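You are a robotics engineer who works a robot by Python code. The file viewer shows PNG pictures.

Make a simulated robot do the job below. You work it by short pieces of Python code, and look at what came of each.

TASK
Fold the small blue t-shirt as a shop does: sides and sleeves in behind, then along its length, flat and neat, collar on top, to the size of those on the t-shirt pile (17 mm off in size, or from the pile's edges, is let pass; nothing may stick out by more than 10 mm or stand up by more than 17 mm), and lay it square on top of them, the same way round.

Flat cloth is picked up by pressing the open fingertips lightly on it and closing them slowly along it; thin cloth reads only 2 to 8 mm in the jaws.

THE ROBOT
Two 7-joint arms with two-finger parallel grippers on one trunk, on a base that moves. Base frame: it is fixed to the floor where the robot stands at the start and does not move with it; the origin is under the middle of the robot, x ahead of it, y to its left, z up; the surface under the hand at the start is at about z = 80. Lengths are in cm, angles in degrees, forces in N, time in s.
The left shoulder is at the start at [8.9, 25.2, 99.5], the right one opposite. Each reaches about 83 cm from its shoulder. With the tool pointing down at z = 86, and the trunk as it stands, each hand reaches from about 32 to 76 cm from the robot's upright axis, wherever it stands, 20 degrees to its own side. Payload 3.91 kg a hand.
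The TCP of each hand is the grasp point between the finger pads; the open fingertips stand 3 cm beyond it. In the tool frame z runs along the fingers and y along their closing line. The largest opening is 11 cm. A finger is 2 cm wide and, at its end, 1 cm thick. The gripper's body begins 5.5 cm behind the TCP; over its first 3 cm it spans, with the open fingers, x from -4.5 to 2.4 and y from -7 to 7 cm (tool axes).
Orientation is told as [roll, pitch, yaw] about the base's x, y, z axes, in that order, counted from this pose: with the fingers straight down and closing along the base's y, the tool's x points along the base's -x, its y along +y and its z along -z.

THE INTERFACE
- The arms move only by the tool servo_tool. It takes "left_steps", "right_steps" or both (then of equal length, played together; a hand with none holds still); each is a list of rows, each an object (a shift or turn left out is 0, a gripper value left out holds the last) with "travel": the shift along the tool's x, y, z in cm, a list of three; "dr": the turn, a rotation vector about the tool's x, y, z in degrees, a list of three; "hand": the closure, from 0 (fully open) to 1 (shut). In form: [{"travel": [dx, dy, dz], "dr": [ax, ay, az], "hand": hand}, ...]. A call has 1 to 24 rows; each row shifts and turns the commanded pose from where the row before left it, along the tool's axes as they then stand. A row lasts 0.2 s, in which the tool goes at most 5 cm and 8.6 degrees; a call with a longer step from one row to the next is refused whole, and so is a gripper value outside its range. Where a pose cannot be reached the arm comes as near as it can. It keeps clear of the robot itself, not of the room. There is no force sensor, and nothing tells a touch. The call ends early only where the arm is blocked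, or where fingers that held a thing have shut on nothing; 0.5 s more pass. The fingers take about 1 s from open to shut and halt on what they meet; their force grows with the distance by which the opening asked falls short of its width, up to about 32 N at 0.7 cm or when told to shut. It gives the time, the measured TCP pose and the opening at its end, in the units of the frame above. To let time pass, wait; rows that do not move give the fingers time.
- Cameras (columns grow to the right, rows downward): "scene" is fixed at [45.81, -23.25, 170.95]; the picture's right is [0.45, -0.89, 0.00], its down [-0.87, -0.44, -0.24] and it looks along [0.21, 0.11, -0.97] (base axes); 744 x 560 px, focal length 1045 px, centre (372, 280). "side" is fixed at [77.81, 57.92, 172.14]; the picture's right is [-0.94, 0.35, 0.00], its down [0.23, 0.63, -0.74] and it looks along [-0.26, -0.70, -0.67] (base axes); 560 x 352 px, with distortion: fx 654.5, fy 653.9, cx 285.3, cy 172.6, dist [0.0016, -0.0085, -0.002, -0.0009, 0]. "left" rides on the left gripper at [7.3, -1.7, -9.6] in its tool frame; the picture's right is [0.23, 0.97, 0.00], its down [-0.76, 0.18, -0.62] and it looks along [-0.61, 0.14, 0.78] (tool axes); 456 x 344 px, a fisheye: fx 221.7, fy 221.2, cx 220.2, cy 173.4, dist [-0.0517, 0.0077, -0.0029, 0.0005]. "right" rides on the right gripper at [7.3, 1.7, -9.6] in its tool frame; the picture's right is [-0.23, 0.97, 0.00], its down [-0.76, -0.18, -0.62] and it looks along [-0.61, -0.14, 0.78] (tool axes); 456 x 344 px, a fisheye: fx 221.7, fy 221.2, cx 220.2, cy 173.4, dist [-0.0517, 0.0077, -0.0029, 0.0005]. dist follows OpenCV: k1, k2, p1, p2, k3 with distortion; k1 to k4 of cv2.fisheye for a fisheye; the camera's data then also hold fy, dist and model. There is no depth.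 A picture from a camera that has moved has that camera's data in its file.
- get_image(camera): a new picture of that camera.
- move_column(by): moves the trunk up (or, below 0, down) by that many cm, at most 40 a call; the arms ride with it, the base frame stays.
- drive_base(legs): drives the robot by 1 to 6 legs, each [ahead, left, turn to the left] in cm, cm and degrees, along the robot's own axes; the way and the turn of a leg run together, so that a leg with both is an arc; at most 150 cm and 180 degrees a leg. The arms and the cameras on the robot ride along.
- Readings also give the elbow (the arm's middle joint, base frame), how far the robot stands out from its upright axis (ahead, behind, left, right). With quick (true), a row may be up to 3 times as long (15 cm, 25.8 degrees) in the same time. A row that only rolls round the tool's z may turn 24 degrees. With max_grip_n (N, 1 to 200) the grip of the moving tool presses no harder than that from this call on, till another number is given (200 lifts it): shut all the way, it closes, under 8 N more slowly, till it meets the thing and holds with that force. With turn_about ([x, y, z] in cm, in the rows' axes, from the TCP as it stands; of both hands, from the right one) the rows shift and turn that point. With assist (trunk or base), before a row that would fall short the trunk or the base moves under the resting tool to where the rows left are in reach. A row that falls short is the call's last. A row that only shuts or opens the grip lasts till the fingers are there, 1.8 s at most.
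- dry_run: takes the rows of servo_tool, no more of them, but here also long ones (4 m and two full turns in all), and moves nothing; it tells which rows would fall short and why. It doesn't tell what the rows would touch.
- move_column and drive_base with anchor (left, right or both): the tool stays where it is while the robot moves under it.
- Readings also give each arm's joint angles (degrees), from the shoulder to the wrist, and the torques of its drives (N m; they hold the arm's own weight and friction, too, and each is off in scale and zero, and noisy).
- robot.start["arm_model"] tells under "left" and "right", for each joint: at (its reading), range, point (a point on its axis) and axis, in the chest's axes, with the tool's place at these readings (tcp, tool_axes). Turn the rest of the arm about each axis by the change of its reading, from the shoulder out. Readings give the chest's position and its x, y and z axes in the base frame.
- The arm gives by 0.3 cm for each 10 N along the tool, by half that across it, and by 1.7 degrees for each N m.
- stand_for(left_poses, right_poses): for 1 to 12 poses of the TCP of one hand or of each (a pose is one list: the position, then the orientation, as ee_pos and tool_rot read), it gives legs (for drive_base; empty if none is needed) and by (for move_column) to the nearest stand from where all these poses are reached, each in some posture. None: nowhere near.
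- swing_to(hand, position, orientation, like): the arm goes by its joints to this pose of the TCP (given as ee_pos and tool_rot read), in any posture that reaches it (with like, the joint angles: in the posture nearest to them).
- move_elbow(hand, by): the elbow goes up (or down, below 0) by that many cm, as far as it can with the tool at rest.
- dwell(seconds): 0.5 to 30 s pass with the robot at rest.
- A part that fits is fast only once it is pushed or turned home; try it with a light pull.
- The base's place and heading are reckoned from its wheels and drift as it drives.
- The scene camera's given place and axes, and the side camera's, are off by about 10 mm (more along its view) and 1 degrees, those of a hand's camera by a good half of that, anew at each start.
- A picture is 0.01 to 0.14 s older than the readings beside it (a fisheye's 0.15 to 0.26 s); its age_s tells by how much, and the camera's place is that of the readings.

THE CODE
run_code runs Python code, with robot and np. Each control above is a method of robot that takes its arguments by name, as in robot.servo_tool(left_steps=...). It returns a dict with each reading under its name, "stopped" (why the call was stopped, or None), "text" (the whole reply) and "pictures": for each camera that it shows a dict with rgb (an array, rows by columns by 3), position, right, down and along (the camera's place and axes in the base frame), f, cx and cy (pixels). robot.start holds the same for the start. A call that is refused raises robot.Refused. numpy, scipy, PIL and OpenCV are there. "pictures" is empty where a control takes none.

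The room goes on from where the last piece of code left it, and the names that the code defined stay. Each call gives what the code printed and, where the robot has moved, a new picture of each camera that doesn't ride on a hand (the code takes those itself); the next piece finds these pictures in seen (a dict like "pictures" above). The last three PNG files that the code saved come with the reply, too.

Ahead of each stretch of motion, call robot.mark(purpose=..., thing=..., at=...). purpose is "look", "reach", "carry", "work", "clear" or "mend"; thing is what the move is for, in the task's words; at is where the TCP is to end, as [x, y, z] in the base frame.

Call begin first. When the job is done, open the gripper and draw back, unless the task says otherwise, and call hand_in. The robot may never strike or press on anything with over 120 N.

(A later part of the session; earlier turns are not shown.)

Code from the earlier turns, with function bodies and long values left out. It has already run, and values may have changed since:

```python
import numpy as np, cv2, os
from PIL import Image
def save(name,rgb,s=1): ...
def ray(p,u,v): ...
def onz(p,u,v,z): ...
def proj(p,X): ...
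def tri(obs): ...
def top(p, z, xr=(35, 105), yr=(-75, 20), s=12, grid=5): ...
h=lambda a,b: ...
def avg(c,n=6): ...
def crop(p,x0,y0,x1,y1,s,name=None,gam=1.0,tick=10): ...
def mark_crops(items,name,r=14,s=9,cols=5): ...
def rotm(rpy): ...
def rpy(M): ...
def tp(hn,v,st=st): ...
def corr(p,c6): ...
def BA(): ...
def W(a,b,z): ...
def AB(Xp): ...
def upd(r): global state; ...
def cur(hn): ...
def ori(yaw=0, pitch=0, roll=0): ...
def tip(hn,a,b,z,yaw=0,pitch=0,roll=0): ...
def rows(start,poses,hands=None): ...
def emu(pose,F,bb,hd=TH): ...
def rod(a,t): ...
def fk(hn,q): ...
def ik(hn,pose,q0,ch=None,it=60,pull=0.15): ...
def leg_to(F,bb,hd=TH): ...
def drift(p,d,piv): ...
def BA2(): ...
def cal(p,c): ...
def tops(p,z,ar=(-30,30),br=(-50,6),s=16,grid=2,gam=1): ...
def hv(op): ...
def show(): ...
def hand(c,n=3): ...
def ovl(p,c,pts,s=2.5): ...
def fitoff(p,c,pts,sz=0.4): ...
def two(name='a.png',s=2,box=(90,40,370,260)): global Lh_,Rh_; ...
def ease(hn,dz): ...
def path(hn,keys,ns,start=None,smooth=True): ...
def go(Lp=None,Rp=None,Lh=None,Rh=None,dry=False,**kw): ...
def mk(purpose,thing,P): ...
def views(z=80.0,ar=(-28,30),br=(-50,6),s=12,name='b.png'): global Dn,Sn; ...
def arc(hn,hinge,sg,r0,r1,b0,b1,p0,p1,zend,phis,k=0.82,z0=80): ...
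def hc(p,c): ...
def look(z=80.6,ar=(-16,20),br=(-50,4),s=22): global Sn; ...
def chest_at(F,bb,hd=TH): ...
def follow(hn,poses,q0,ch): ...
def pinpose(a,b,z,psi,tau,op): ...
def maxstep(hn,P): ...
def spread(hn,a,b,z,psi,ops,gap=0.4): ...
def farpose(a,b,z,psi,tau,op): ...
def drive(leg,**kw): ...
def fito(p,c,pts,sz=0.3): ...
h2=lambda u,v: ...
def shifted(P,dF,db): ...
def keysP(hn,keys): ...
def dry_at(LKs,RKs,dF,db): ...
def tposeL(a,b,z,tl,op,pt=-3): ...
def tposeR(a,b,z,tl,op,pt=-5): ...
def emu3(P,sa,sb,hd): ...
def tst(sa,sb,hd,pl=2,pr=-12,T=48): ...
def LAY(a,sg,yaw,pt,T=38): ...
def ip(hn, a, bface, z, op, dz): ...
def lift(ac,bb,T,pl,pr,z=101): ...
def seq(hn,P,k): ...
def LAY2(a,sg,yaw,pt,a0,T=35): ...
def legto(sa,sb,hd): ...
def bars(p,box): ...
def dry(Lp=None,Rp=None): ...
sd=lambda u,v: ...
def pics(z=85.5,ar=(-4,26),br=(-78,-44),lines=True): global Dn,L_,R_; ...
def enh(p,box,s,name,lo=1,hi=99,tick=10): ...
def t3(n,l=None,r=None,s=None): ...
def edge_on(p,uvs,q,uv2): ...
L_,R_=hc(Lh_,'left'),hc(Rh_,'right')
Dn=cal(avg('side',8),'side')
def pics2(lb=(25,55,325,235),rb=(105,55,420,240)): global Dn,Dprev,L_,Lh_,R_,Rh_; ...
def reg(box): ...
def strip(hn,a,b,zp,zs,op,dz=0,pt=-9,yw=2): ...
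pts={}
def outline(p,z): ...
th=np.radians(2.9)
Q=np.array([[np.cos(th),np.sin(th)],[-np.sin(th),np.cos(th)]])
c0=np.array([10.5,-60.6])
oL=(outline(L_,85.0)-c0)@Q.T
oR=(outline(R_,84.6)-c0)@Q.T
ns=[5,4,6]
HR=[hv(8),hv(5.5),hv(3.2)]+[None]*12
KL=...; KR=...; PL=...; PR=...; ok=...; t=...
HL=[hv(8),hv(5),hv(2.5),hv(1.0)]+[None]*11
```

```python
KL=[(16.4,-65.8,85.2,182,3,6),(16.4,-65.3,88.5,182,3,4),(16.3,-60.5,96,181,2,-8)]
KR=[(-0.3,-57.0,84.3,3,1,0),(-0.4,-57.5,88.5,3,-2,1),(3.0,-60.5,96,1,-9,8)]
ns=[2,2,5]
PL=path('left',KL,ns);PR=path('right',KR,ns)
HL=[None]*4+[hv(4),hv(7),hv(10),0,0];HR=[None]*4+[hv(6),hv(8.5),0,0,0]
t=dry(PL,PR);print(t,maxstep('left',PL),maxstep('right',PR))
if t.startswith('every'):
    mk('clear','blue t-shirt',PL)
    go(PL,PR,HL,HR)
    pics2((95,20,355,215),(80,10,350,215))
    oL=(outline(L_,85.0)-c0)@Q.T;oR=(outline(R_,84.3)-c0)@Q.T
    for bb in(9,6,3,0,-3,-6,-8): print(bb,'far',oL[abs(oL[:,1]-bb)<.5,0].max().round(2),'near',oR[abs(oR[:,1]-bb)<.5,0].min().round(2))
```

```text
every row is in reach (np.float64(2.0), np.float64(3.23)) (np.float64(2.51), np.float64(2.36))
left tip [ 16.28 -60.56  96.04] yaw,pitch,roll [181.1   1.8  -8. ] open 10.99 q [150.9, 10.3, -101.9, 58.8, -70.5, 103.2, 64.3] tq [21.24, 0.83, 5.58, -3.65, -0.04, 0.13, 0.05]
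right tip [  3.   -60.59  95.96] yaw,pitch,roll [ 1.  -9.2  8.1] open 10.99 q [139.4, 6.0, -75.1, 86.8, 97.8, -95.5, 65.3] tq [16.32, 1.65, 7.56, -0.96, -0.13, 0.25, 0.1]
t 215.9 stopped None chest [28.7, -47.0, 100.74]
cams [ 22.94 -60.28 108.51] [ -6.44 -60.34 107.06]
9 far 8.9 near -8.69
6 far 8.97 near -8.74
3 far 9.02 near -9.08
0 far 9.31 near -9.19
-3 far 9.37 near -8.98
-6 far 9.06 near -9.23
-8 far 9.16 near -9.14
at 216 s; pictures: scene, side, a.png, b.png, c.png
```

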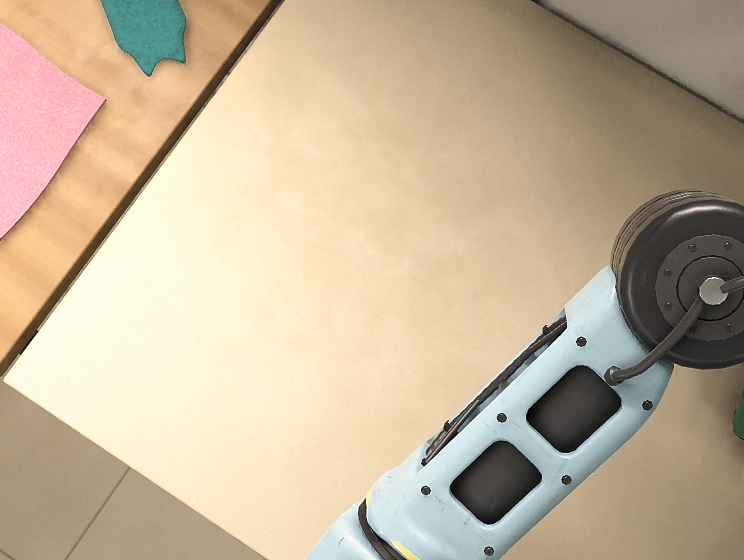

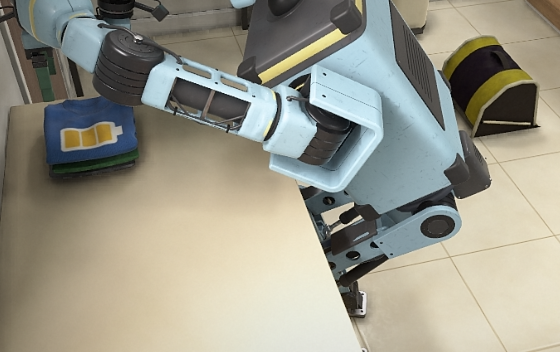

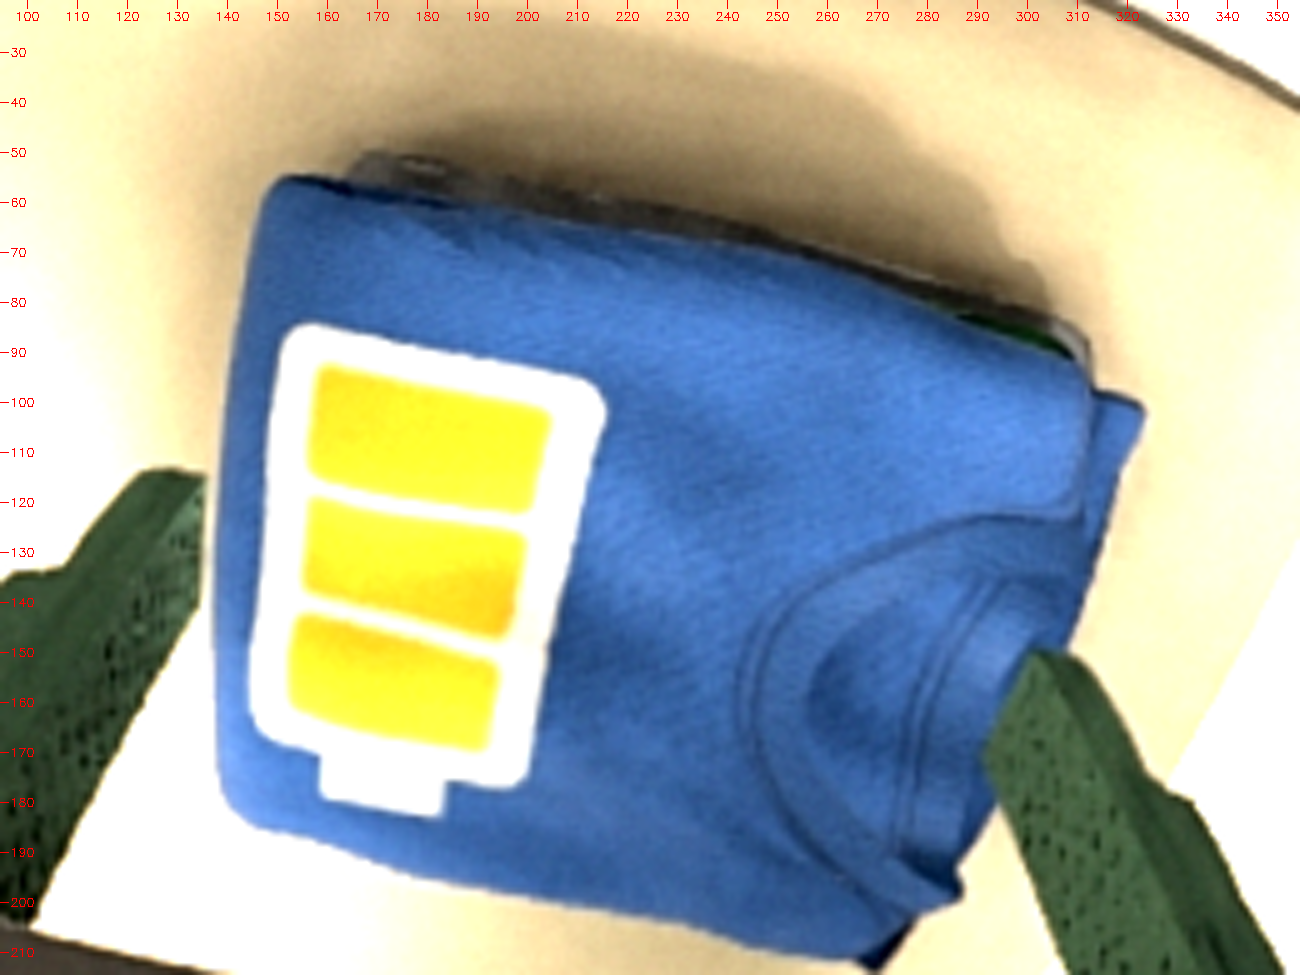

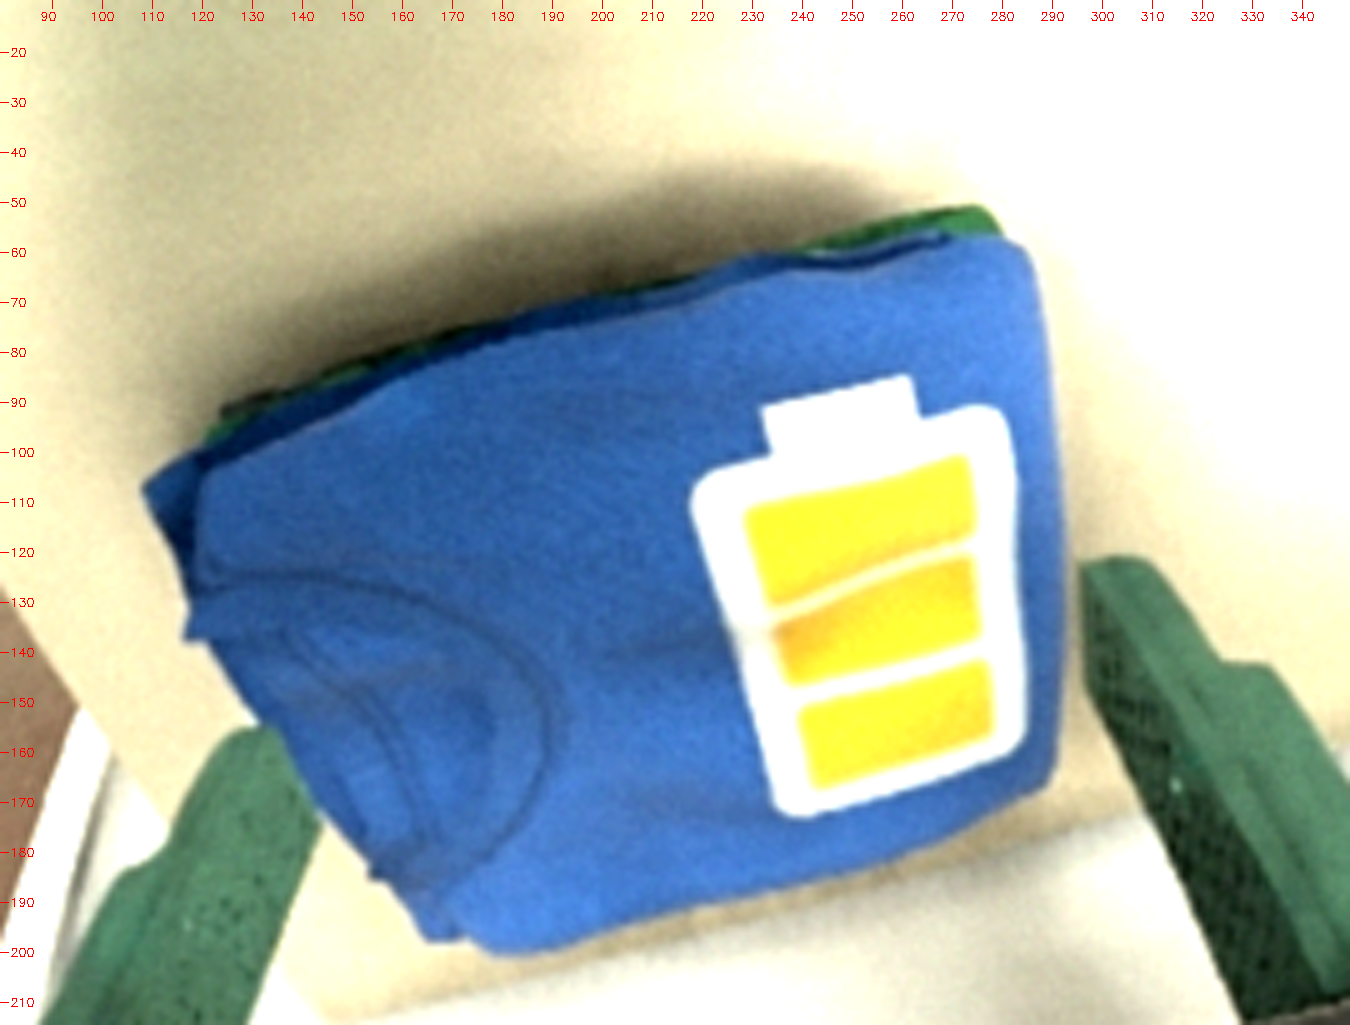

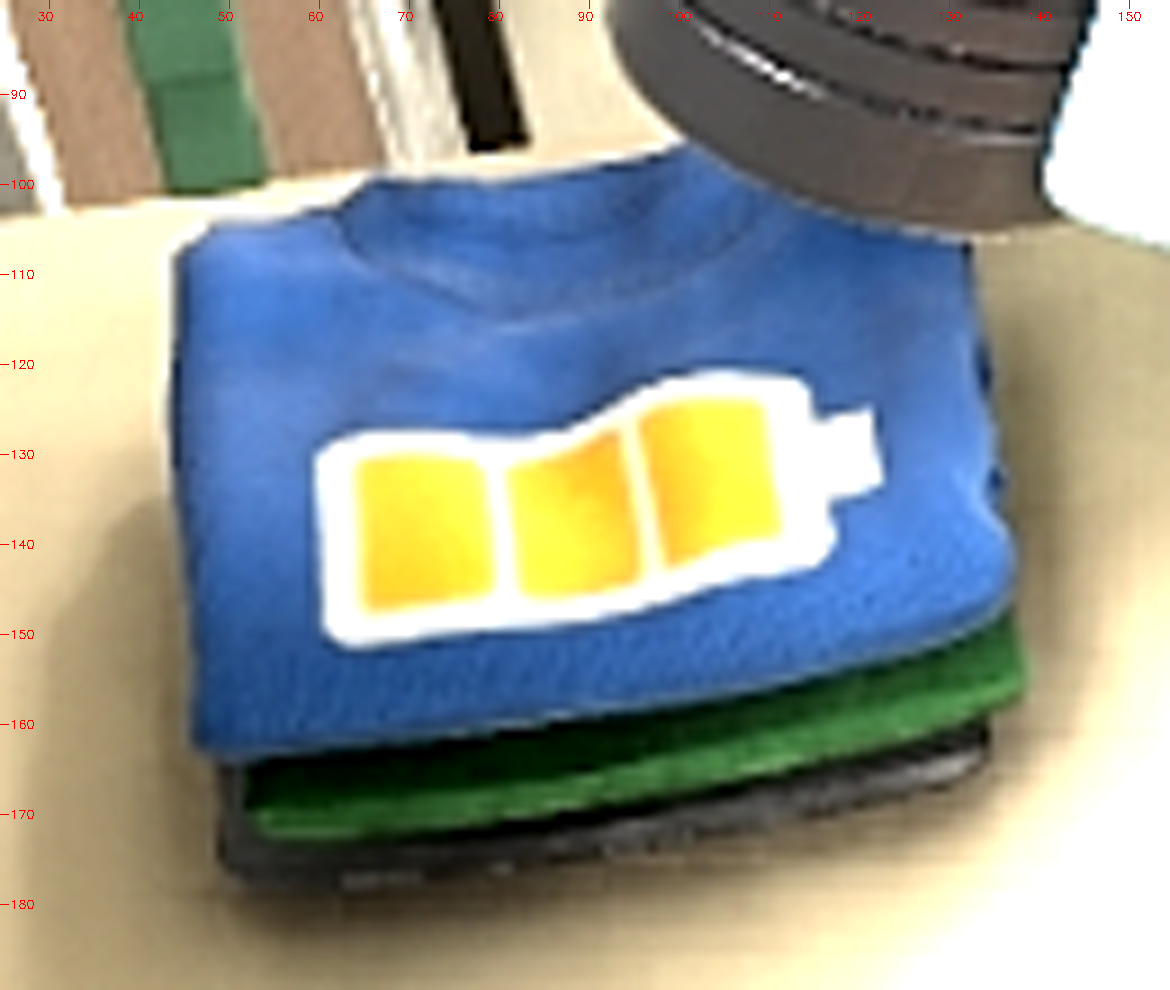

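```python
t3('far c/f',(205,101.5),(242.5,167),(64,131));t3('far c/n',(200.5,122),(239,151.5),(78,130.5));t3('far f/f',(158.5,92.5),(278,156),(65.5,147.5));t3('far f/n',(156,114.5),(277,141.5),(79.5,146))
t3('mid c/f',(200,126),(237,147),(81,131.5));t3('mid c/n',(195.5,147),(233,135),(93.5,127.5));t3('mid f/f',(156.5,119),(275.5,137),(82.5,146));t3('mid f/n',(155,137),(274,120.5),(96,144))
t3('near f/f',(154,142.5),(274.5,116.5),(99,142.5));t3('near f/n',(152,160.5),(273,100.5),(111,138.5));t3('near c/n',(192,170),(228.5,111),(109.5,123.5));t3('near c/f',(194.5,152.5),(233.5,131),(95.5,125.5));t3('knob f/n',(158.5,179),(261,84.5),(122.5,133));t3('knob c/n',(183,182.5),(232,91),(121,125))
t3('near tip',(287,199),(116,137.5));t3('far tip',None,(153.5,185),(66,99.5));t3('far hem c',(323.5,101),(165.5,197.5));t3('near hem c',(269.5,214),(108,107));t3('far sh',(310,93),(180,200),(44.5,107.5));t3('near sh',(264,211),(120,104))
t3('far loop',(151,55),(289,166),(47,162));t3('near loop',(141,181),(284,59),(136.5,146))
print('green near sh',AB(onz(R_,120.5,96,82.2)),'green far sh',AB(onz(L_,306,87,82.4)),'green near fold',AB(onz(R_,276,51,82.6)),'grey far fold',AB(onz(L_,167,50.5,80.6)),'grey far sh',AB(onz(L_,308,85,80.6)))
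print('side: green fold mid',AB(onz(Dn,95,167,82.2)),'blue fold silhouette',AB(onz(Dn,95,158.3,84.3)))
for aa in(8,5,2,-2,-5,-8):
    o=oL if aa>0 else oR;s_=o[abs(o[:,0]-aa)<.5,1];print(aa,'fold',s_.max().round(2),'collar end',s_.min().round(2))
Image.fromarray(np.hstack([tops(L_,85.0,(-4,26),(-78,-44),24,gam=.7),tops(R_,85.0,(-4,26),(-78,-44),24,gam=.7)])).save('a.png')
```

```text
far c/f [ 15.41 -57.84  86.46] [0.06, 0.12, 0.08] ('| LR', array([ 15.42, -57.81,  86.35]))
far c/n [ 12.77 -57.89  86.07] [0.07, 0.07, 0.06] ('| LR', array([ 12.8 , -57.87,  86.  ]))
far f/f [ 15.14 -52.6   86.34] [0.03, 0.07, 0.08] ('| LR', array([ 15.1 , -52.58,  86.29]))
far f/n [ 12.46 -52.67  86.23] [0.09, 0.01, 0.08] ('| LR', array([ 12.41, -52.71,  86.3 ]))
mid c/f [ 12.2  -57.95  85.73] [0.02, 0.01, 0.02] ('| LR', array([ 12.19, -57.95,  85.75]))
mid c/n [  9.65 -58.13  86.22] [0.04, 0.12, 0.1] ('| LR', array([  9.69, -58.16,  86.33]))
mid f/f [ 11.86 -52.77  86.04] [0.11, 0.03, 0.13] ('| LR', array([ 11.77, -52.81,  86.11]))
mid f/n [  9.29 -52.86  85.92] [0.05, 0.02, 0.06] ('| LR', array([  9.25, -52.88,  85.94]))
near f/f [  8.61 -52.88  86.14] [0.05, 0.07, 0.1] ('| LR', array([  8.54, -52.87,  86.11]))
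near f/n [  6.15 -53.06  86.53] [0.04, 0.1, 0.11] ('| LR', array([  6.07, -53.04,  86.47]))
near c/n [  6.29 -58.3   86.36] [0.07, 0.1, 0.05] ('| LR', array([  6.29, -58.28,  86.29]))
near c/f [  9.06 -58.14  86.52] [0.03, 0.07, 0.07] ('| LR', array([  9.01, -58.13,  86.48]))
knob f/n [  3.74 -54.28  86.68] [0.14, 0.07, 0.16] ('| LR', array([  3.65, -54.33,  86.77]))
knob c/n [  3.96 -57.48  86.28] [0.11, 0.06, 0.08] ('| LR', array([  3.92, -57.51,  86.34]))
near tip [  5.72 -71.67  85.76] [0.02, 0.02] 
far tip [ 15.2  -70.56  85.54] [0.09, 0.09] 
far hem c [ 19.64 -70.4   84.67] [0.02, 0.02] 
near hem c [  1.78 -70.83  85.33] [0.06, 0.06] 
far sh [ 19.79 -68.11  85.75] [0.19, 0.06, 0.21] ('| LR', array([ 19.97, -68.13,  85.62]))
near sh [  2.07 -69.62  85.24] [0.15, 0.15] 
far loop [ 18.99 -50.37  85.23] [0.09, 0.1, 0.02] ('| LR', array([ 18.99, -50.36,  85.21]))
near loop [  1.43 -51.12  85.52] [0.3, 0.13, 0.25] ('| LR', array([  1.42, -51.31,  85.88]))
green near sh [  2.22 -70.2   82.2 ] green far sh [ 20.05 -68.49  82.4 ] green near fold [  1.45 -50.77  82.6 ] grey far fold [ 19.2  -50.65  80.6 ] grey far sh [ 20.22 -69.21  80.6 ]
side: green fold mid [ 10.35 -50.21  82.2 ] blue fold silhouette [  9.95 -50.39  84.3 ]
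8 fold 10.22 collar end -10.14
5 fold 10.41 collar end -10.35
2 fold 10.49 collar end -10.6
-2 fold 10.91 collar end -11.04
-5 fold 10.83 collar end -11.45
-8 fold 10.58 collar end -10.43
at 216 s; pictures: a.png
```

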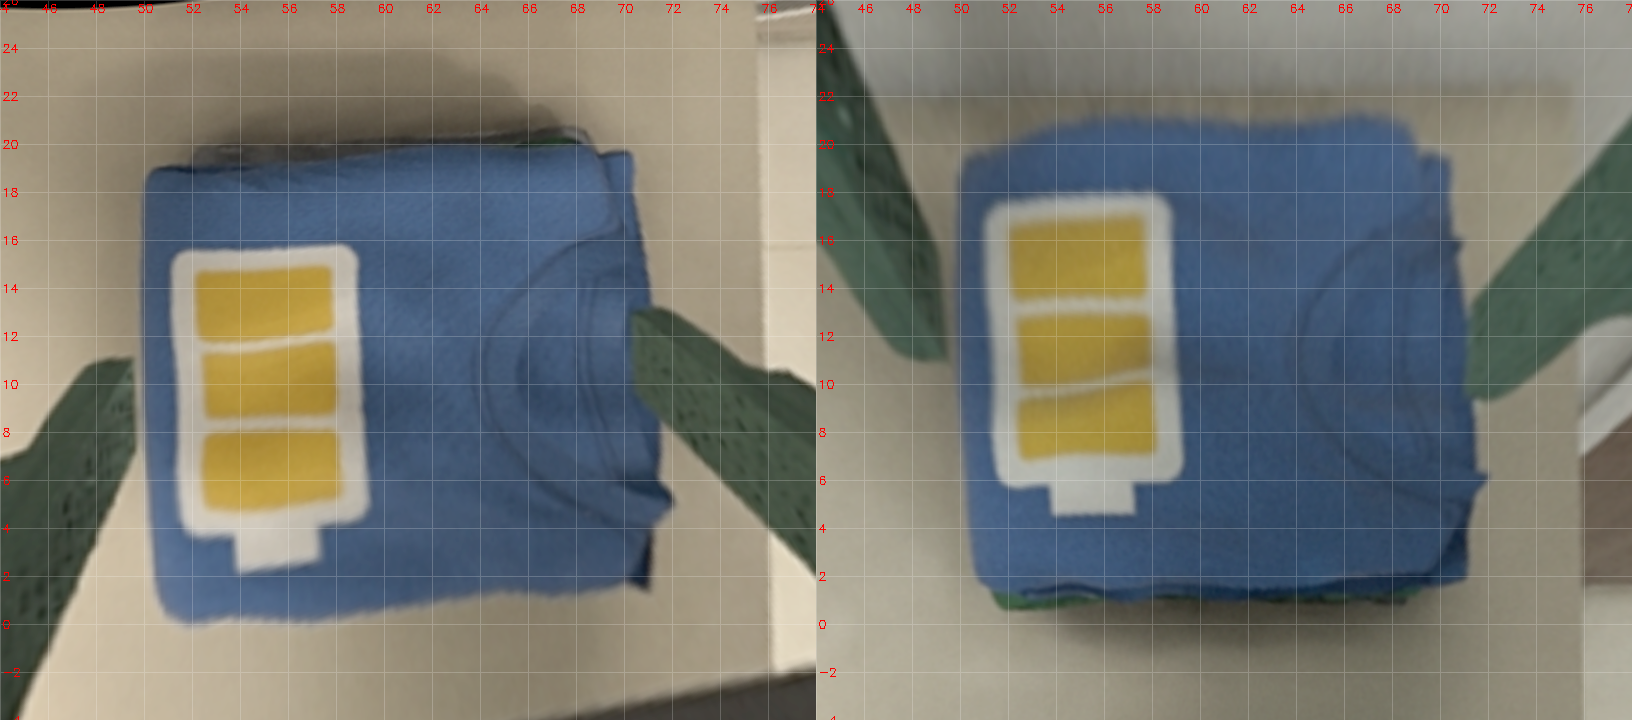

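```python
KL=[(16.0,-55.6,88.4,182,2,0),(16.0,-55.4,84.9,182,2,2)]
KR=[(4.5,-55.8,88.4,2,-8,0),(4.5,-55.6,84.95,2,-8,-2)]
PL=path('left',KL,[4,4]);PR=path('right',KR,[4,4]);PL+=[PL[-1]]*4;PR+=[PR[-1]]*4
H=[hv(8),hv(5.5),hv(3.4)]+[None]*9
t=dry(PL,PR);print(t,maxstep('left',PL),maxstep('right',PR))
if t.startswith('every'):
    mk('work','pat the blue t-shirt flat',PL)
    go(PL,PR,H,H)
    KL=[(16.0,-55.5,88.5,182,2,0),(16.3,-60.5,96,181,2,-8)];KR=[(4.5,-55.7,88.5,2,-8,0),(3.0,-60.5,96,1,-9,8)]
    PL=path('left',KL,[3,5]);PR=path('right',KR,[3,5]);H=[None]*3+[hv(6),hv(8.5),0,0,0]
    mk('clear','blue t-shirt',PL)
    go(PL,PR,H,H)
    pics2((95,20,355,215),(80,10,350,215))
    oL=(outline(L_,85.0)-c0)@Q.T;oR=(outline(R_,84.3)-c0)@Q.T
    for bb in(9,6,3,0,-3,-6,-8): print(bb,'far',oL[abs(oL[:,1]-bb)<.5,0].max().round(2),'near',oR[abs(oR[:,1]-bb)<.5,0].min().round(2))
    for aa in(8,5,2,-2,-5,-8):
        o=oL if aa>0 else oR;s_=o[abs(o[:,0]-aa)<.5,1];print(aa,'fold',s_.max().round(2),'collar end',s_.min().round(2))
```

```text
every row is in reach (np.float64(2.99), np.float64(2.66)) (np.float64(3.0), np.float64(2.64))
left tip [ 15.98 -55.45  84.99] yaw,pitch,roll [181.9   2.2   1.8] open 3.4 q [144.2, 29.2, -104.5, 84.8, -75.3, 83.7, 71.7] tq [18.5, -1.06, 6.15, -2.96, 0.17, -0.07, -0.02]
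right tip [  4.49 -55.65  85.03] yaw,pitch,roll [ 2.2 -8.  -1.7] open 3.4 q [134.4, -6.4, -86.6, 79.3, 89.7, -92.5, 67.2] tq [15.48, 1.38, 6.89, -0.53, 0.03, 0.04, 0.05]
t 218.3 stopped None chest [28.73, -47.0, 100.57]
left tip [ 16.26 -60.51  96.01] yaw,pitch,roll [180.9   2.1  -7.9] open 10.95 q [151.3, 10.5, -102.1, 59.4, -70.4, 102.9, 64.4] tq [20.6, 2.0, 5.39, -3.11, -0.04, 0.05, 0.11]
right tip [  3.02 -60.53  95.9 ] yaw,pitch,roll [ 0.8 -8.9  8.1] open 10.99 q [139.6, 5.9, -75.0, 86.6, 98.0, -95.7, 65.5] tq [17.14, 1.21, 7.51, -1.51, -0.06, 0.09, 0.04]
t 220.7 stopped None chest [28.75, -46.99, 100.56]
cams [ 22.86 -60.25 108.5 ] [ -6.37 -60.21 107.05]
9 far 9.14 near -8.85
6 far 9.14 near -9.02
3 far 9.17 near -9.14
0 far 9.39 near -9.42
-3 far 9.49 near -9.11
-6 far 9.22 near -9.31
-8 far 9.23 near -9.22
8 fold 9.85 collar end -10.26
5 fold 10.13 collar end -10.49
2 fold 10.19 collar end -10.67
-2 fold 10.82 collar end -10.94
-5 fold 10.85 collar end -11.34
-8 fold 10.64 collar end -10.37
at 221 s; pictures: scene, side, a.png, b.png, c.png
```

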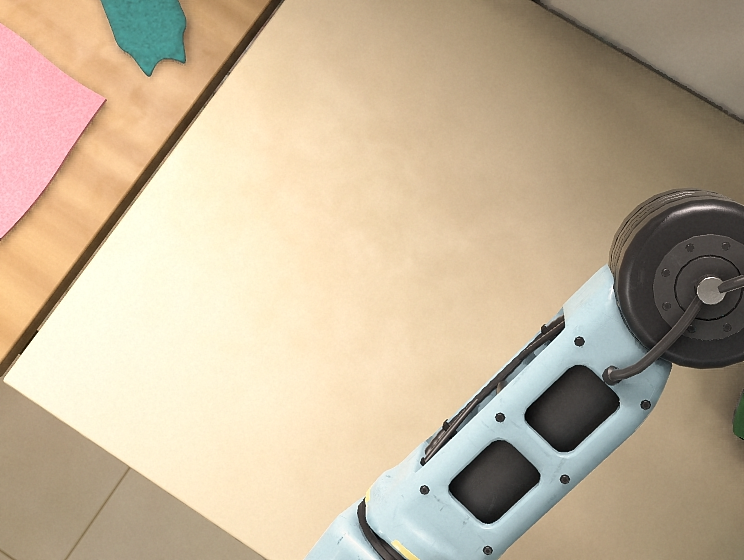

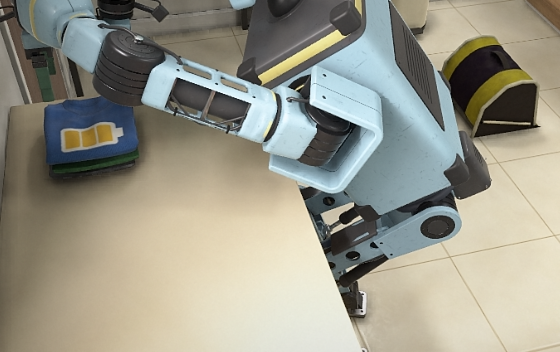

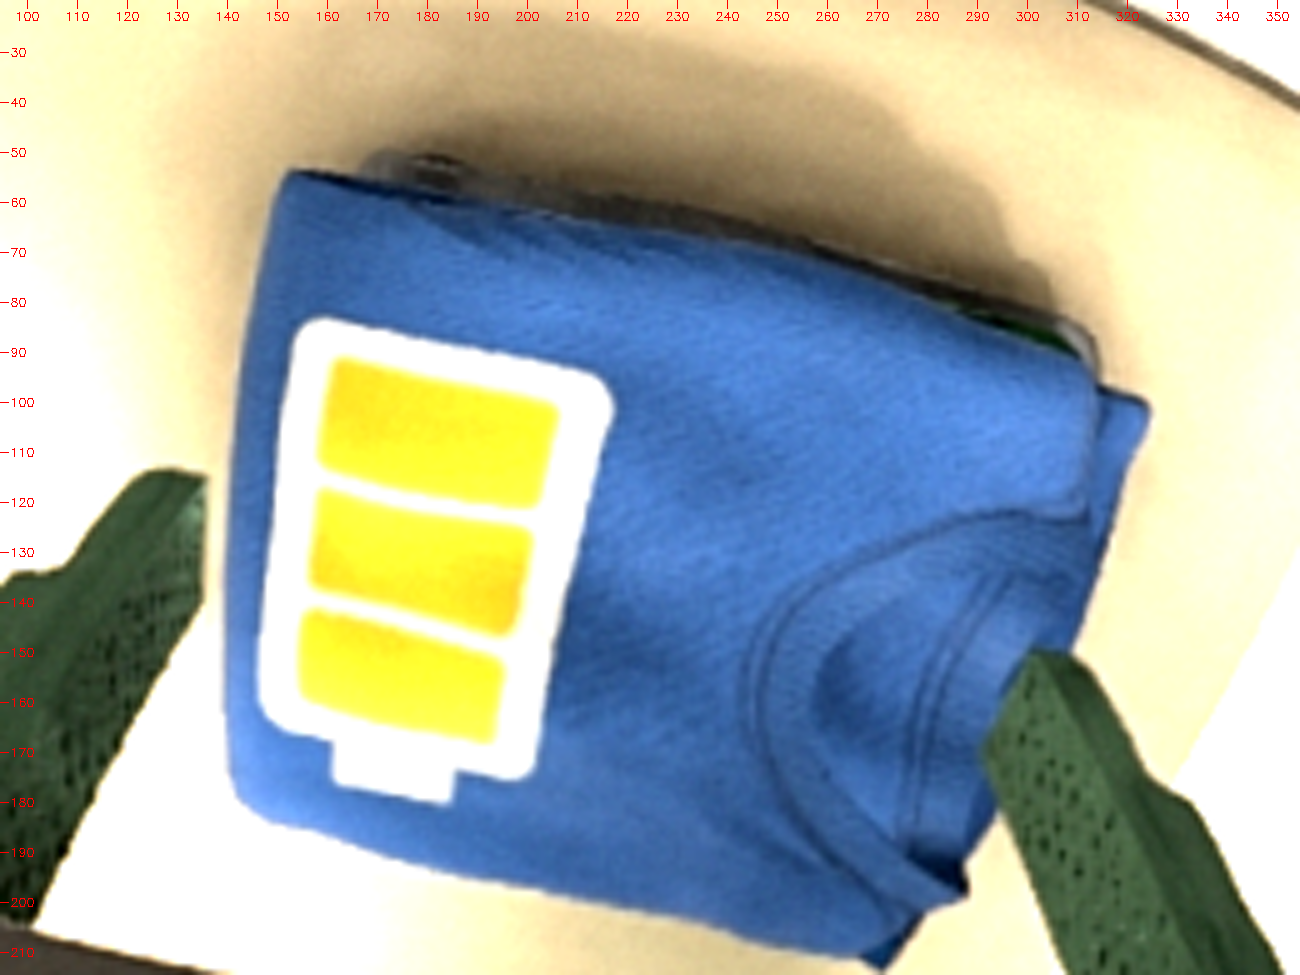

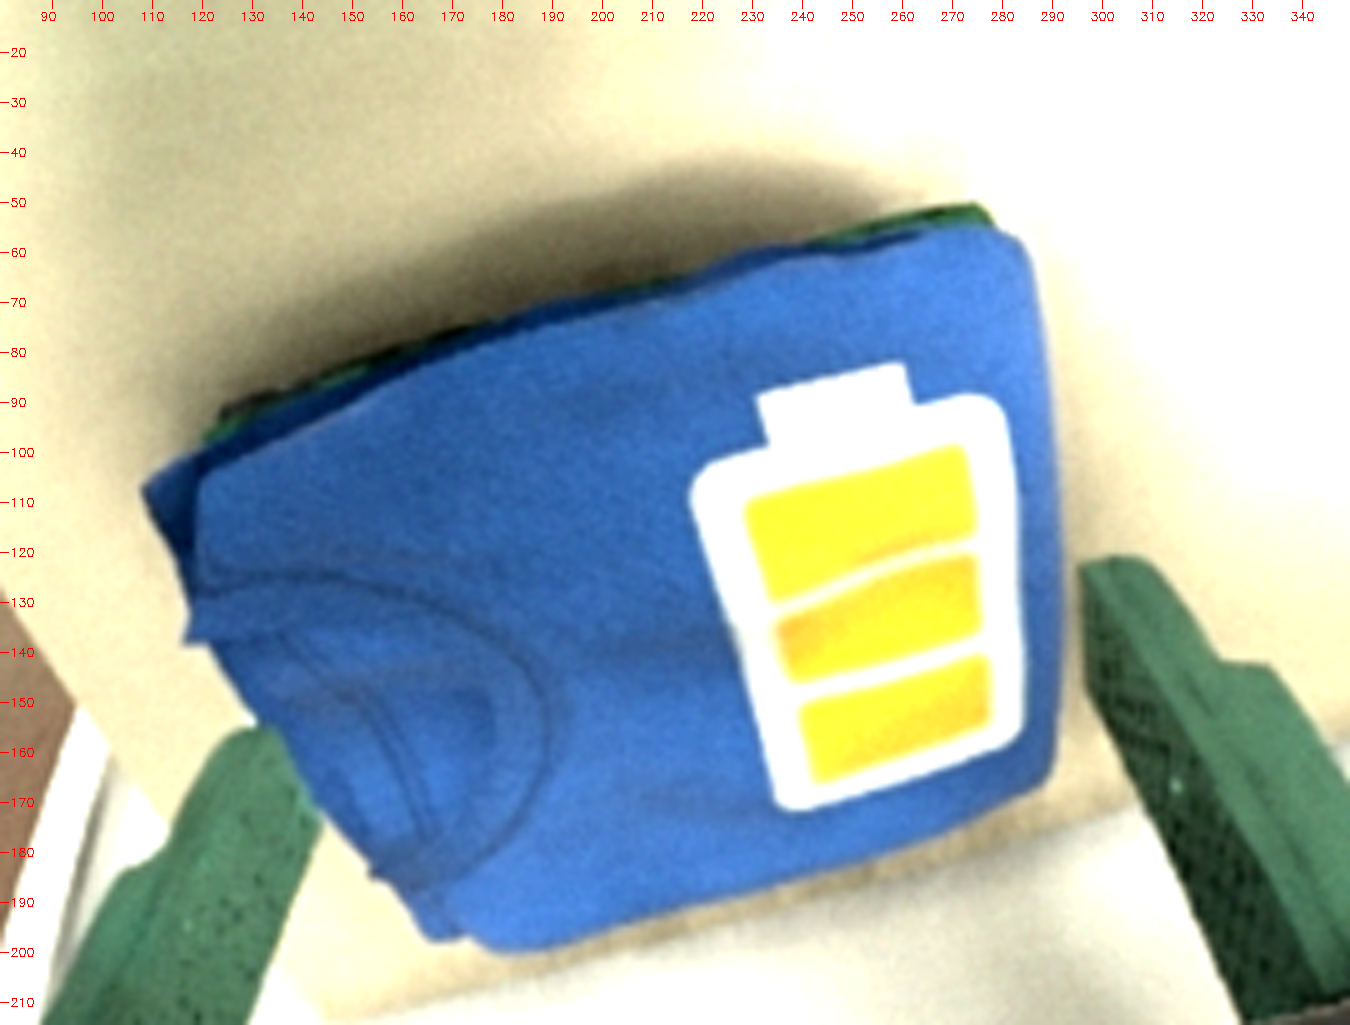

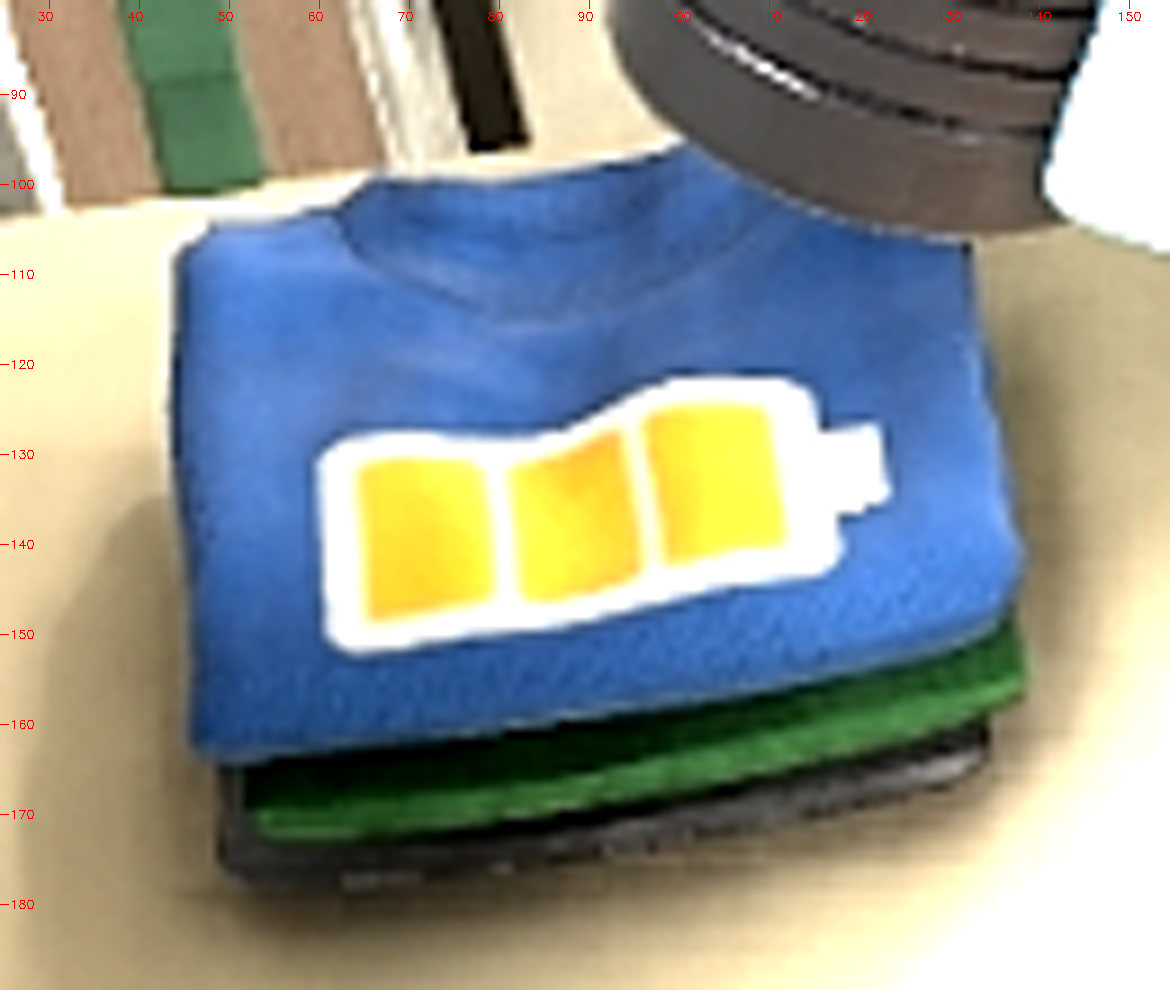

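```python
t3('knob f/n',(161,176.5),(260,82),(123.3,134.5));t3('near f/n',(154,159),(272,98.5),(112,139.8));t3('near c/f',(195.5,151.5),(234,130),(96,125.5));t3('far f/f',(161.5,91),(277.5,154.5),(66,148.8));t3('far c/f',(206.5,101),(242.5,166),(64.3,131))
KL=[(17.7,-63.0,88.2,182,6,0),(17.8,-63.2,84.9,182,6,0),(17.9,-65.5,84.9,182,6,0)]
KR=[(4.1,-63.3,88.2,2,-10,0),(4.1,-63.4,84.8,2,-10,0),(4.1,-63.4,84.8,2,-10,0)]
ns=[4,4,6]
PL=path('left',KL,ns);PR=path('right',KR,ns)
HL=[hv(8),hv(5.5),hv(3.6)]+[None]*11;HR=[hv(9),hv(8)]+[None]*12
t=dry(PL,PR);print(t,maxstep('left',PL),maxstep('right',PR))
if t.startswith('every'):
    mk('work','cover the hem with the shoulder of the blue t-shirt',PL)
    go(PL,PR,HL,HR)
    pics2((25,55,325,235),(105,55,420,240))
```

```text
knob f/n [  3.72 -54.28  86.09] [0.08, 0.14, 0.09] ('| LR', array([  3.66, -54.25,  85.99]))
near f/n [  6.1  -53.06  86.06] [0.1, 0.14, 0.12] ('| LR', array([  6.08, -52.98,  85.88]))
near c/f [  9.05 -58.11  86.35] [0.16, 0.21, 0.16] ('| LR', array([  9.07, -58.05,  86.14]))
far f/f [ 15.2  -52.65  85.88] [0.16, 0.2, 0.1] ('| LR', array([ 15.23, -52.57,  85.72]))
far c/f [ 15.41 -57.89  86.27] [0.18, 0.27, 0.19] ('| LR', array([ 15.46, -57.81,  86.  ]))
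every row is in reach (np.float64(2.55), np.float64(3.29)) (np.float64(2.57), np.float64(2.92))
left tip [ 17.76 -65.56  84.94] yaw,pitch,roll [181.9   6.1  -0.1] open 3.55 q [142.2, 10.0, -104.8, 64.7, -76.4, 84.4, 70.8] tq [20.6, 1.32, 6.44, -2.46, 0.02, -0.27, -0.06]
right tip [  4.13 -63.42  84.91] yaw,pitch,roll [  2.1 -10.    0.2] open 7.99 q [133.6, 8.0, -86.3, 92.5, 88.5, -90.1, 66.1] tq [15.19, 0.74, 6.62, -0.49, 0.09, -0.04, 0.05]
t 224.1 stopped None chest [28.73, -47.01, 100.5]
cams [ 23.44 -63.57  97.73] [ -5.5  -61.64  95.71]
at 224 s; pictures: scene, side, a.png, b.png, c.png
```

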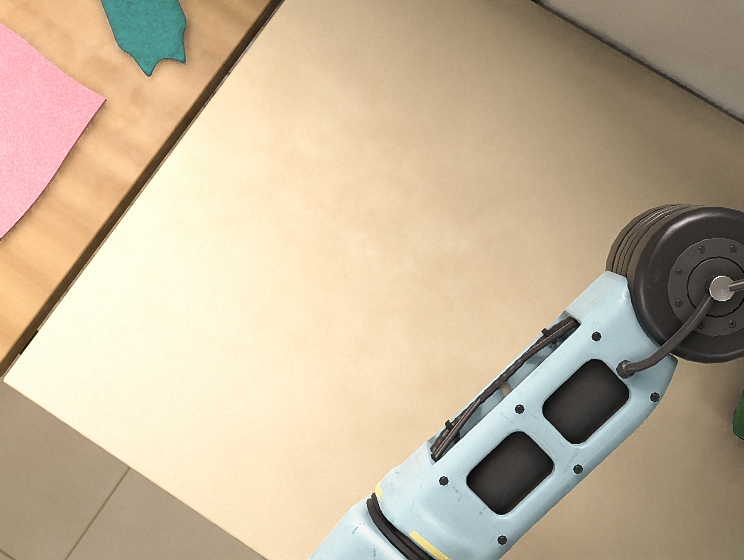

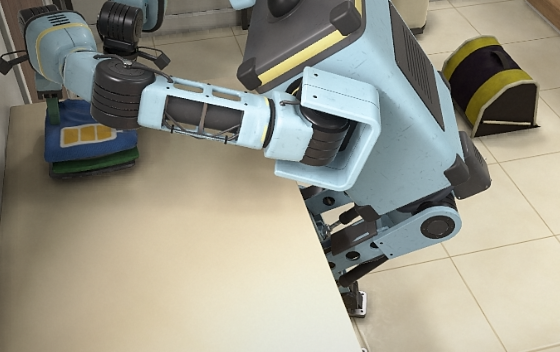

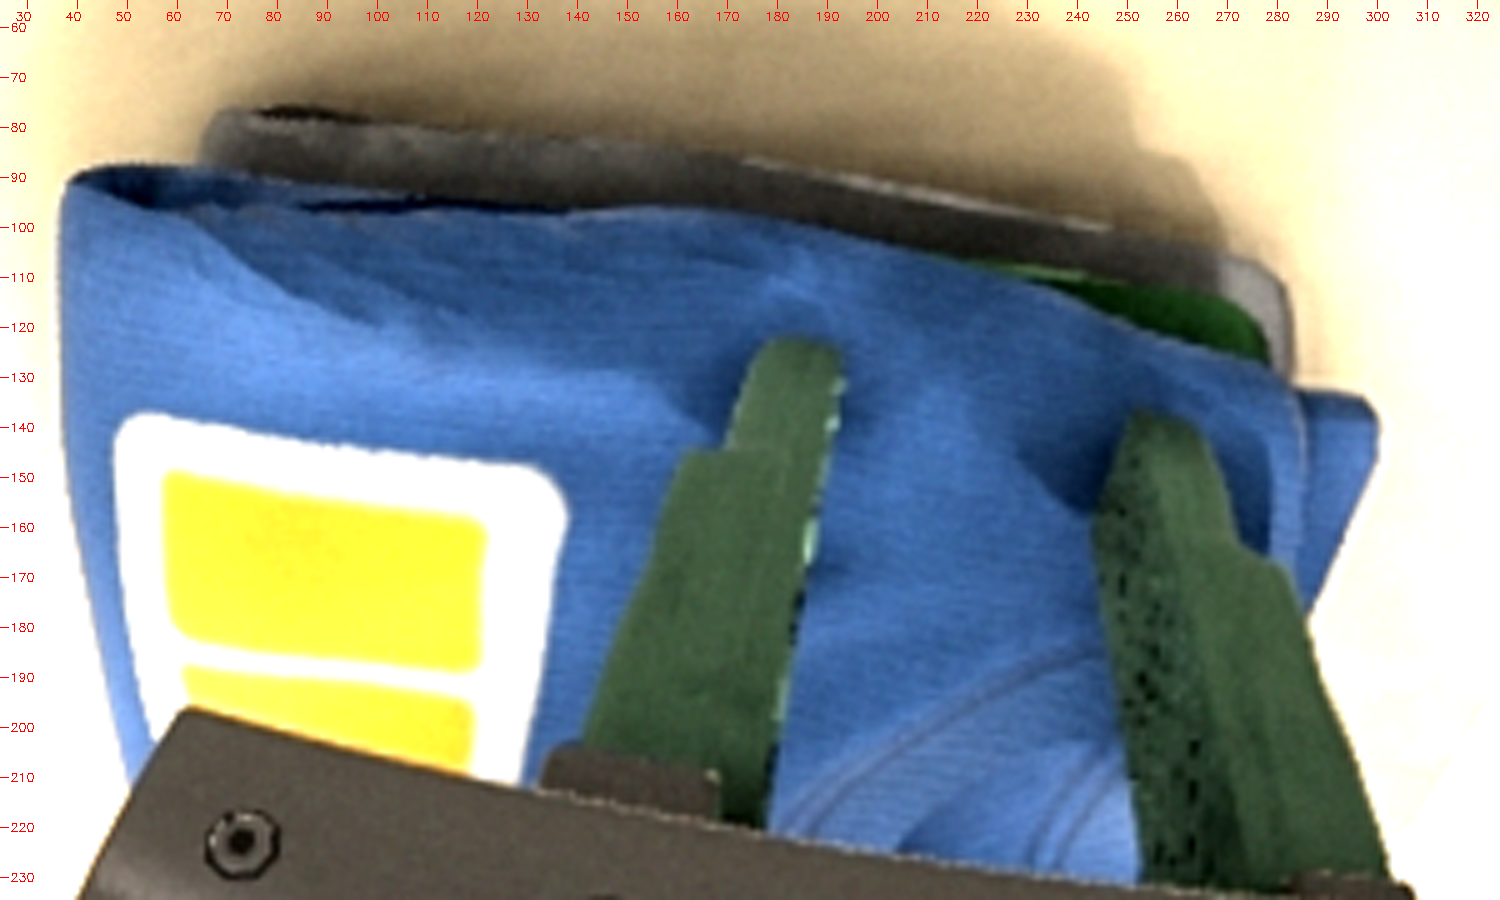

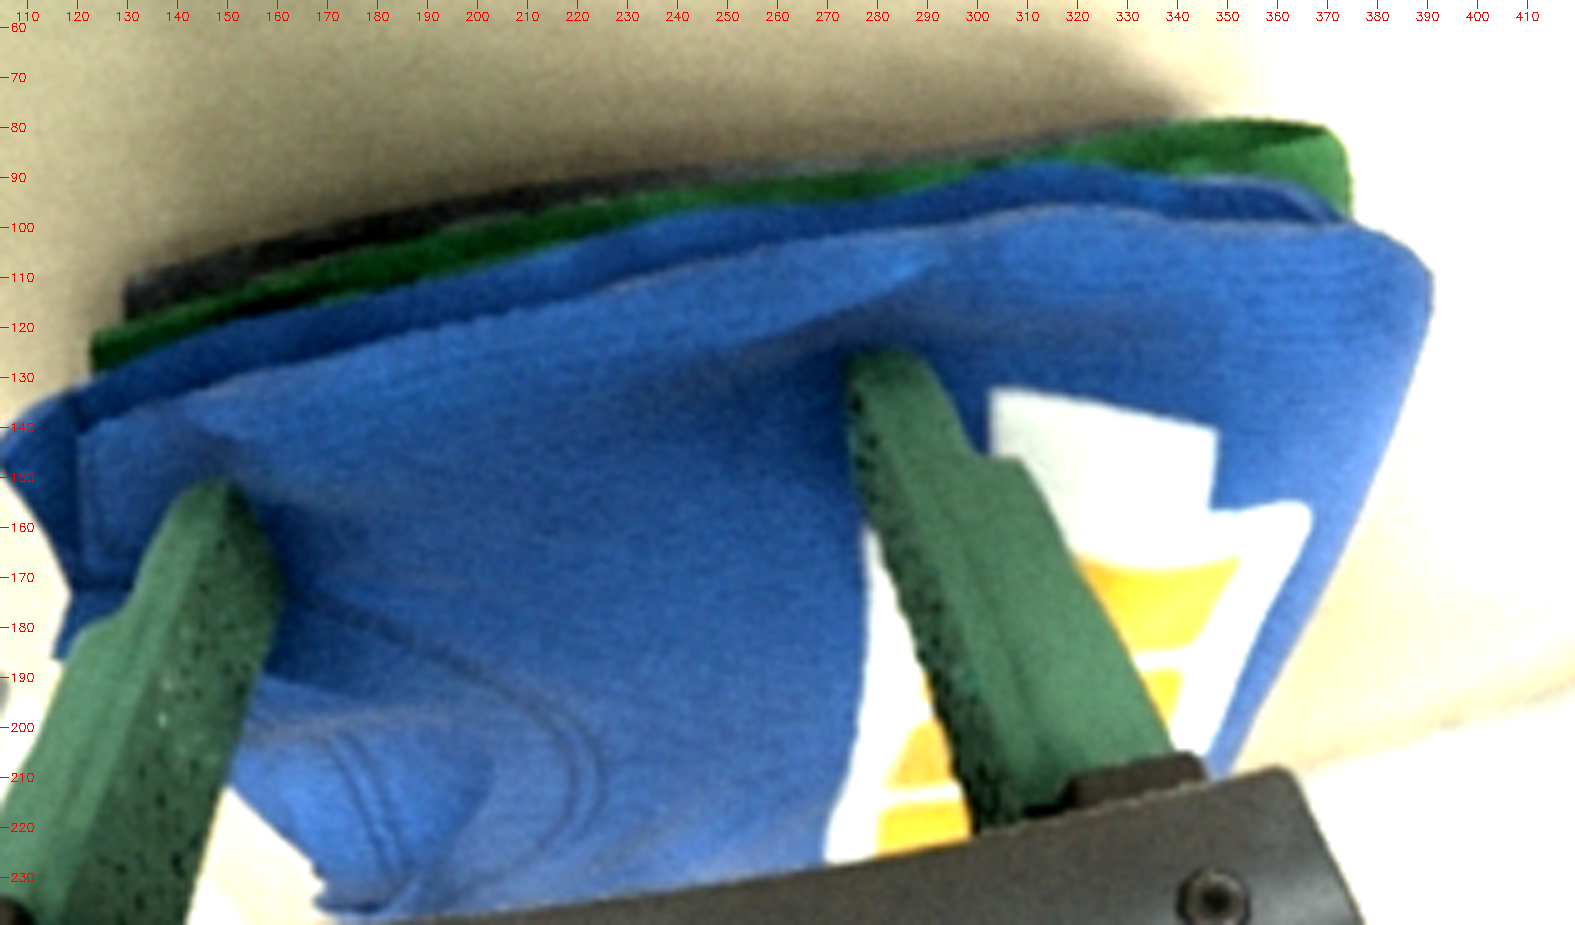

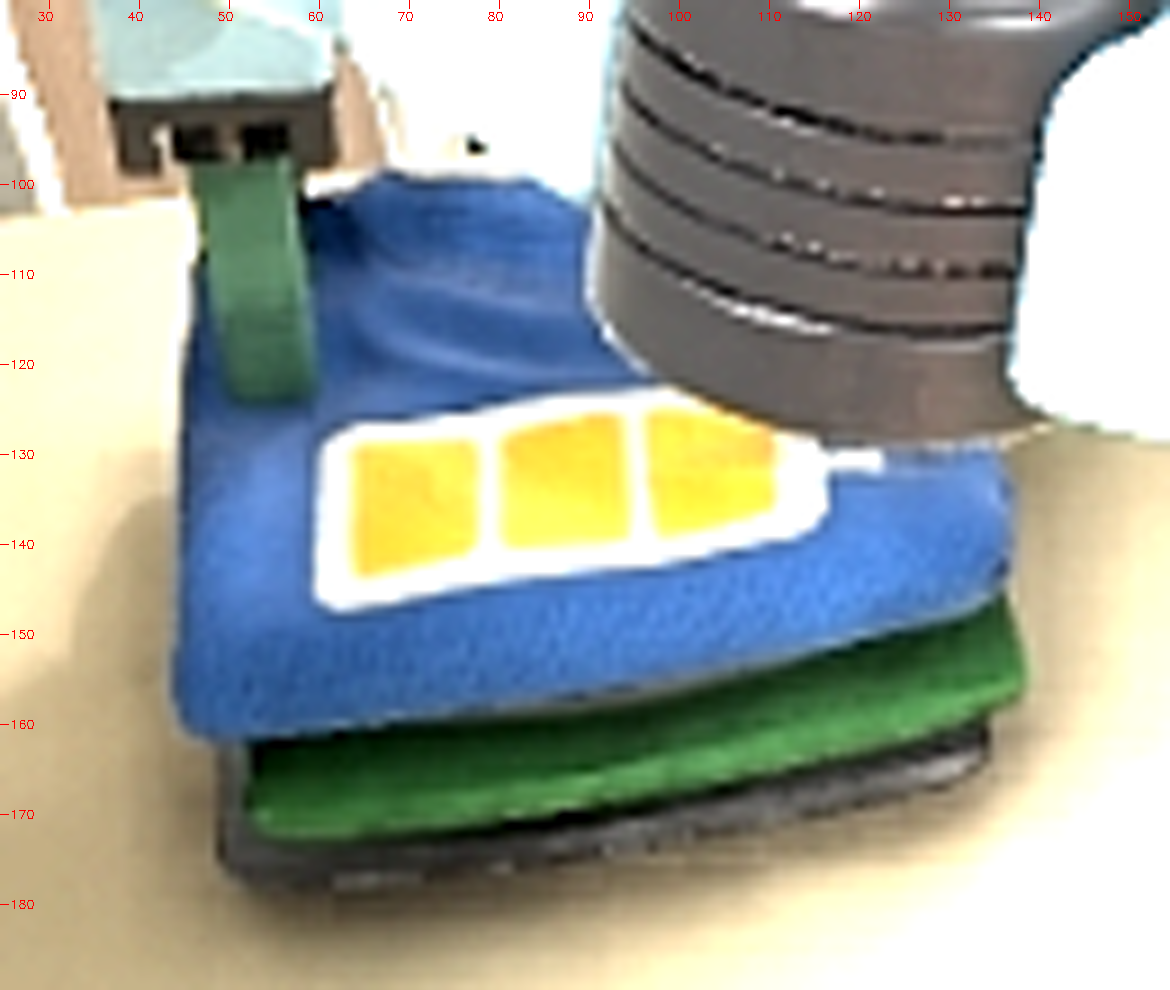

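```python
t3('far bar c/f',(122,159),None,(64,128.5));t3('far bar f/f',(57.5,149),None,(64.5,143.5));t3('far loop',(39,91),None,(45.5,160));t3('near bar f/n',None,(353,166),(110.5,136))
for z in(84.3,84.8,85.3): print(z,'far hem c',AB(onz(L_,299,136,z)),AB(onz(L_,286,178,z)),'far sh',AB(onz(L_,281,130,z)),AB(onz(L_,286,150,z)),AB(onz(L_,283,168,z)),'near hem c',AB(onz(R_,104.5,146,z)),'near sh',AB(onz(R_,120,142,z)),AB(onz(R_,120,170,z)),'tip',AB(onz(R_,115,186,z)))
Image.fromarray(np.hstack([tops(L_,84.8,(-4,26),(-78,-44),24,gam=.7),tops(R_,84.8,(-4,26),(-78,-44),24,gam=.7)])).save('a.png')
```

```text
far bar c/f [ 15.59 -59.52  85.89] [0.05, 0.05] 
far bar f/f [ 15.43 -54.18  86.19] [0.01, 0.01] 
far loop [ 19.3  -51.35  85.03] [0.05, 0.05] 
near bar f/n [  6.21 -53.7   86.61] [0.12, 0.12] 
84.3 far hem c [ 19.56 -70.8   84.3 ] [ 16.04 -71.32  84.3 ] far sh [ 19.57 -69.34  84.3 ] [ 18.26 -70.3   84.3 ] [ 16.81 -70.69  84.3 ] near hem c [  2.28 -71.31  84.3 ] near sh [  2.31 -69.87  84.3 ] [  4.96 -71.38  84.3 ] tip [  6.73 -73.01  84.3 ]
84.8 far hem c [ 19.7  -70.53  84.8 ] [ 16.32 -71.03  84.8 ] far sh [ 19.71 -69.12  84.8 ] [ 18.45 -70.05  84.8 ] [ 17.06 -70.43  84.8 ] near hem c [  1.94 -70.88  84.8 ] near sh [  1.96 -69.51  84.8 ] [  4.5  -70.95  84.8 ] tip [  6.2  -72.51  84.8 ]
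85.3 far hem c [ 19.84 -70.26  85.3 ] [ 16.59 -70.74  85.3 ] far sh [ 19.85 -68.91  85.3 ] [ 18.64 -69.8   85.3 ] [ 17.3  -70.16  85.3 ] near hem c [  1.6  -70.46  85.3 ] near sh [  1.62 -69.15  85.3 ] [  4.05 -70.52  85.3 ] tip [  5.66 -72.01  85.3 ]
at 224 s; pictures: a.png
```

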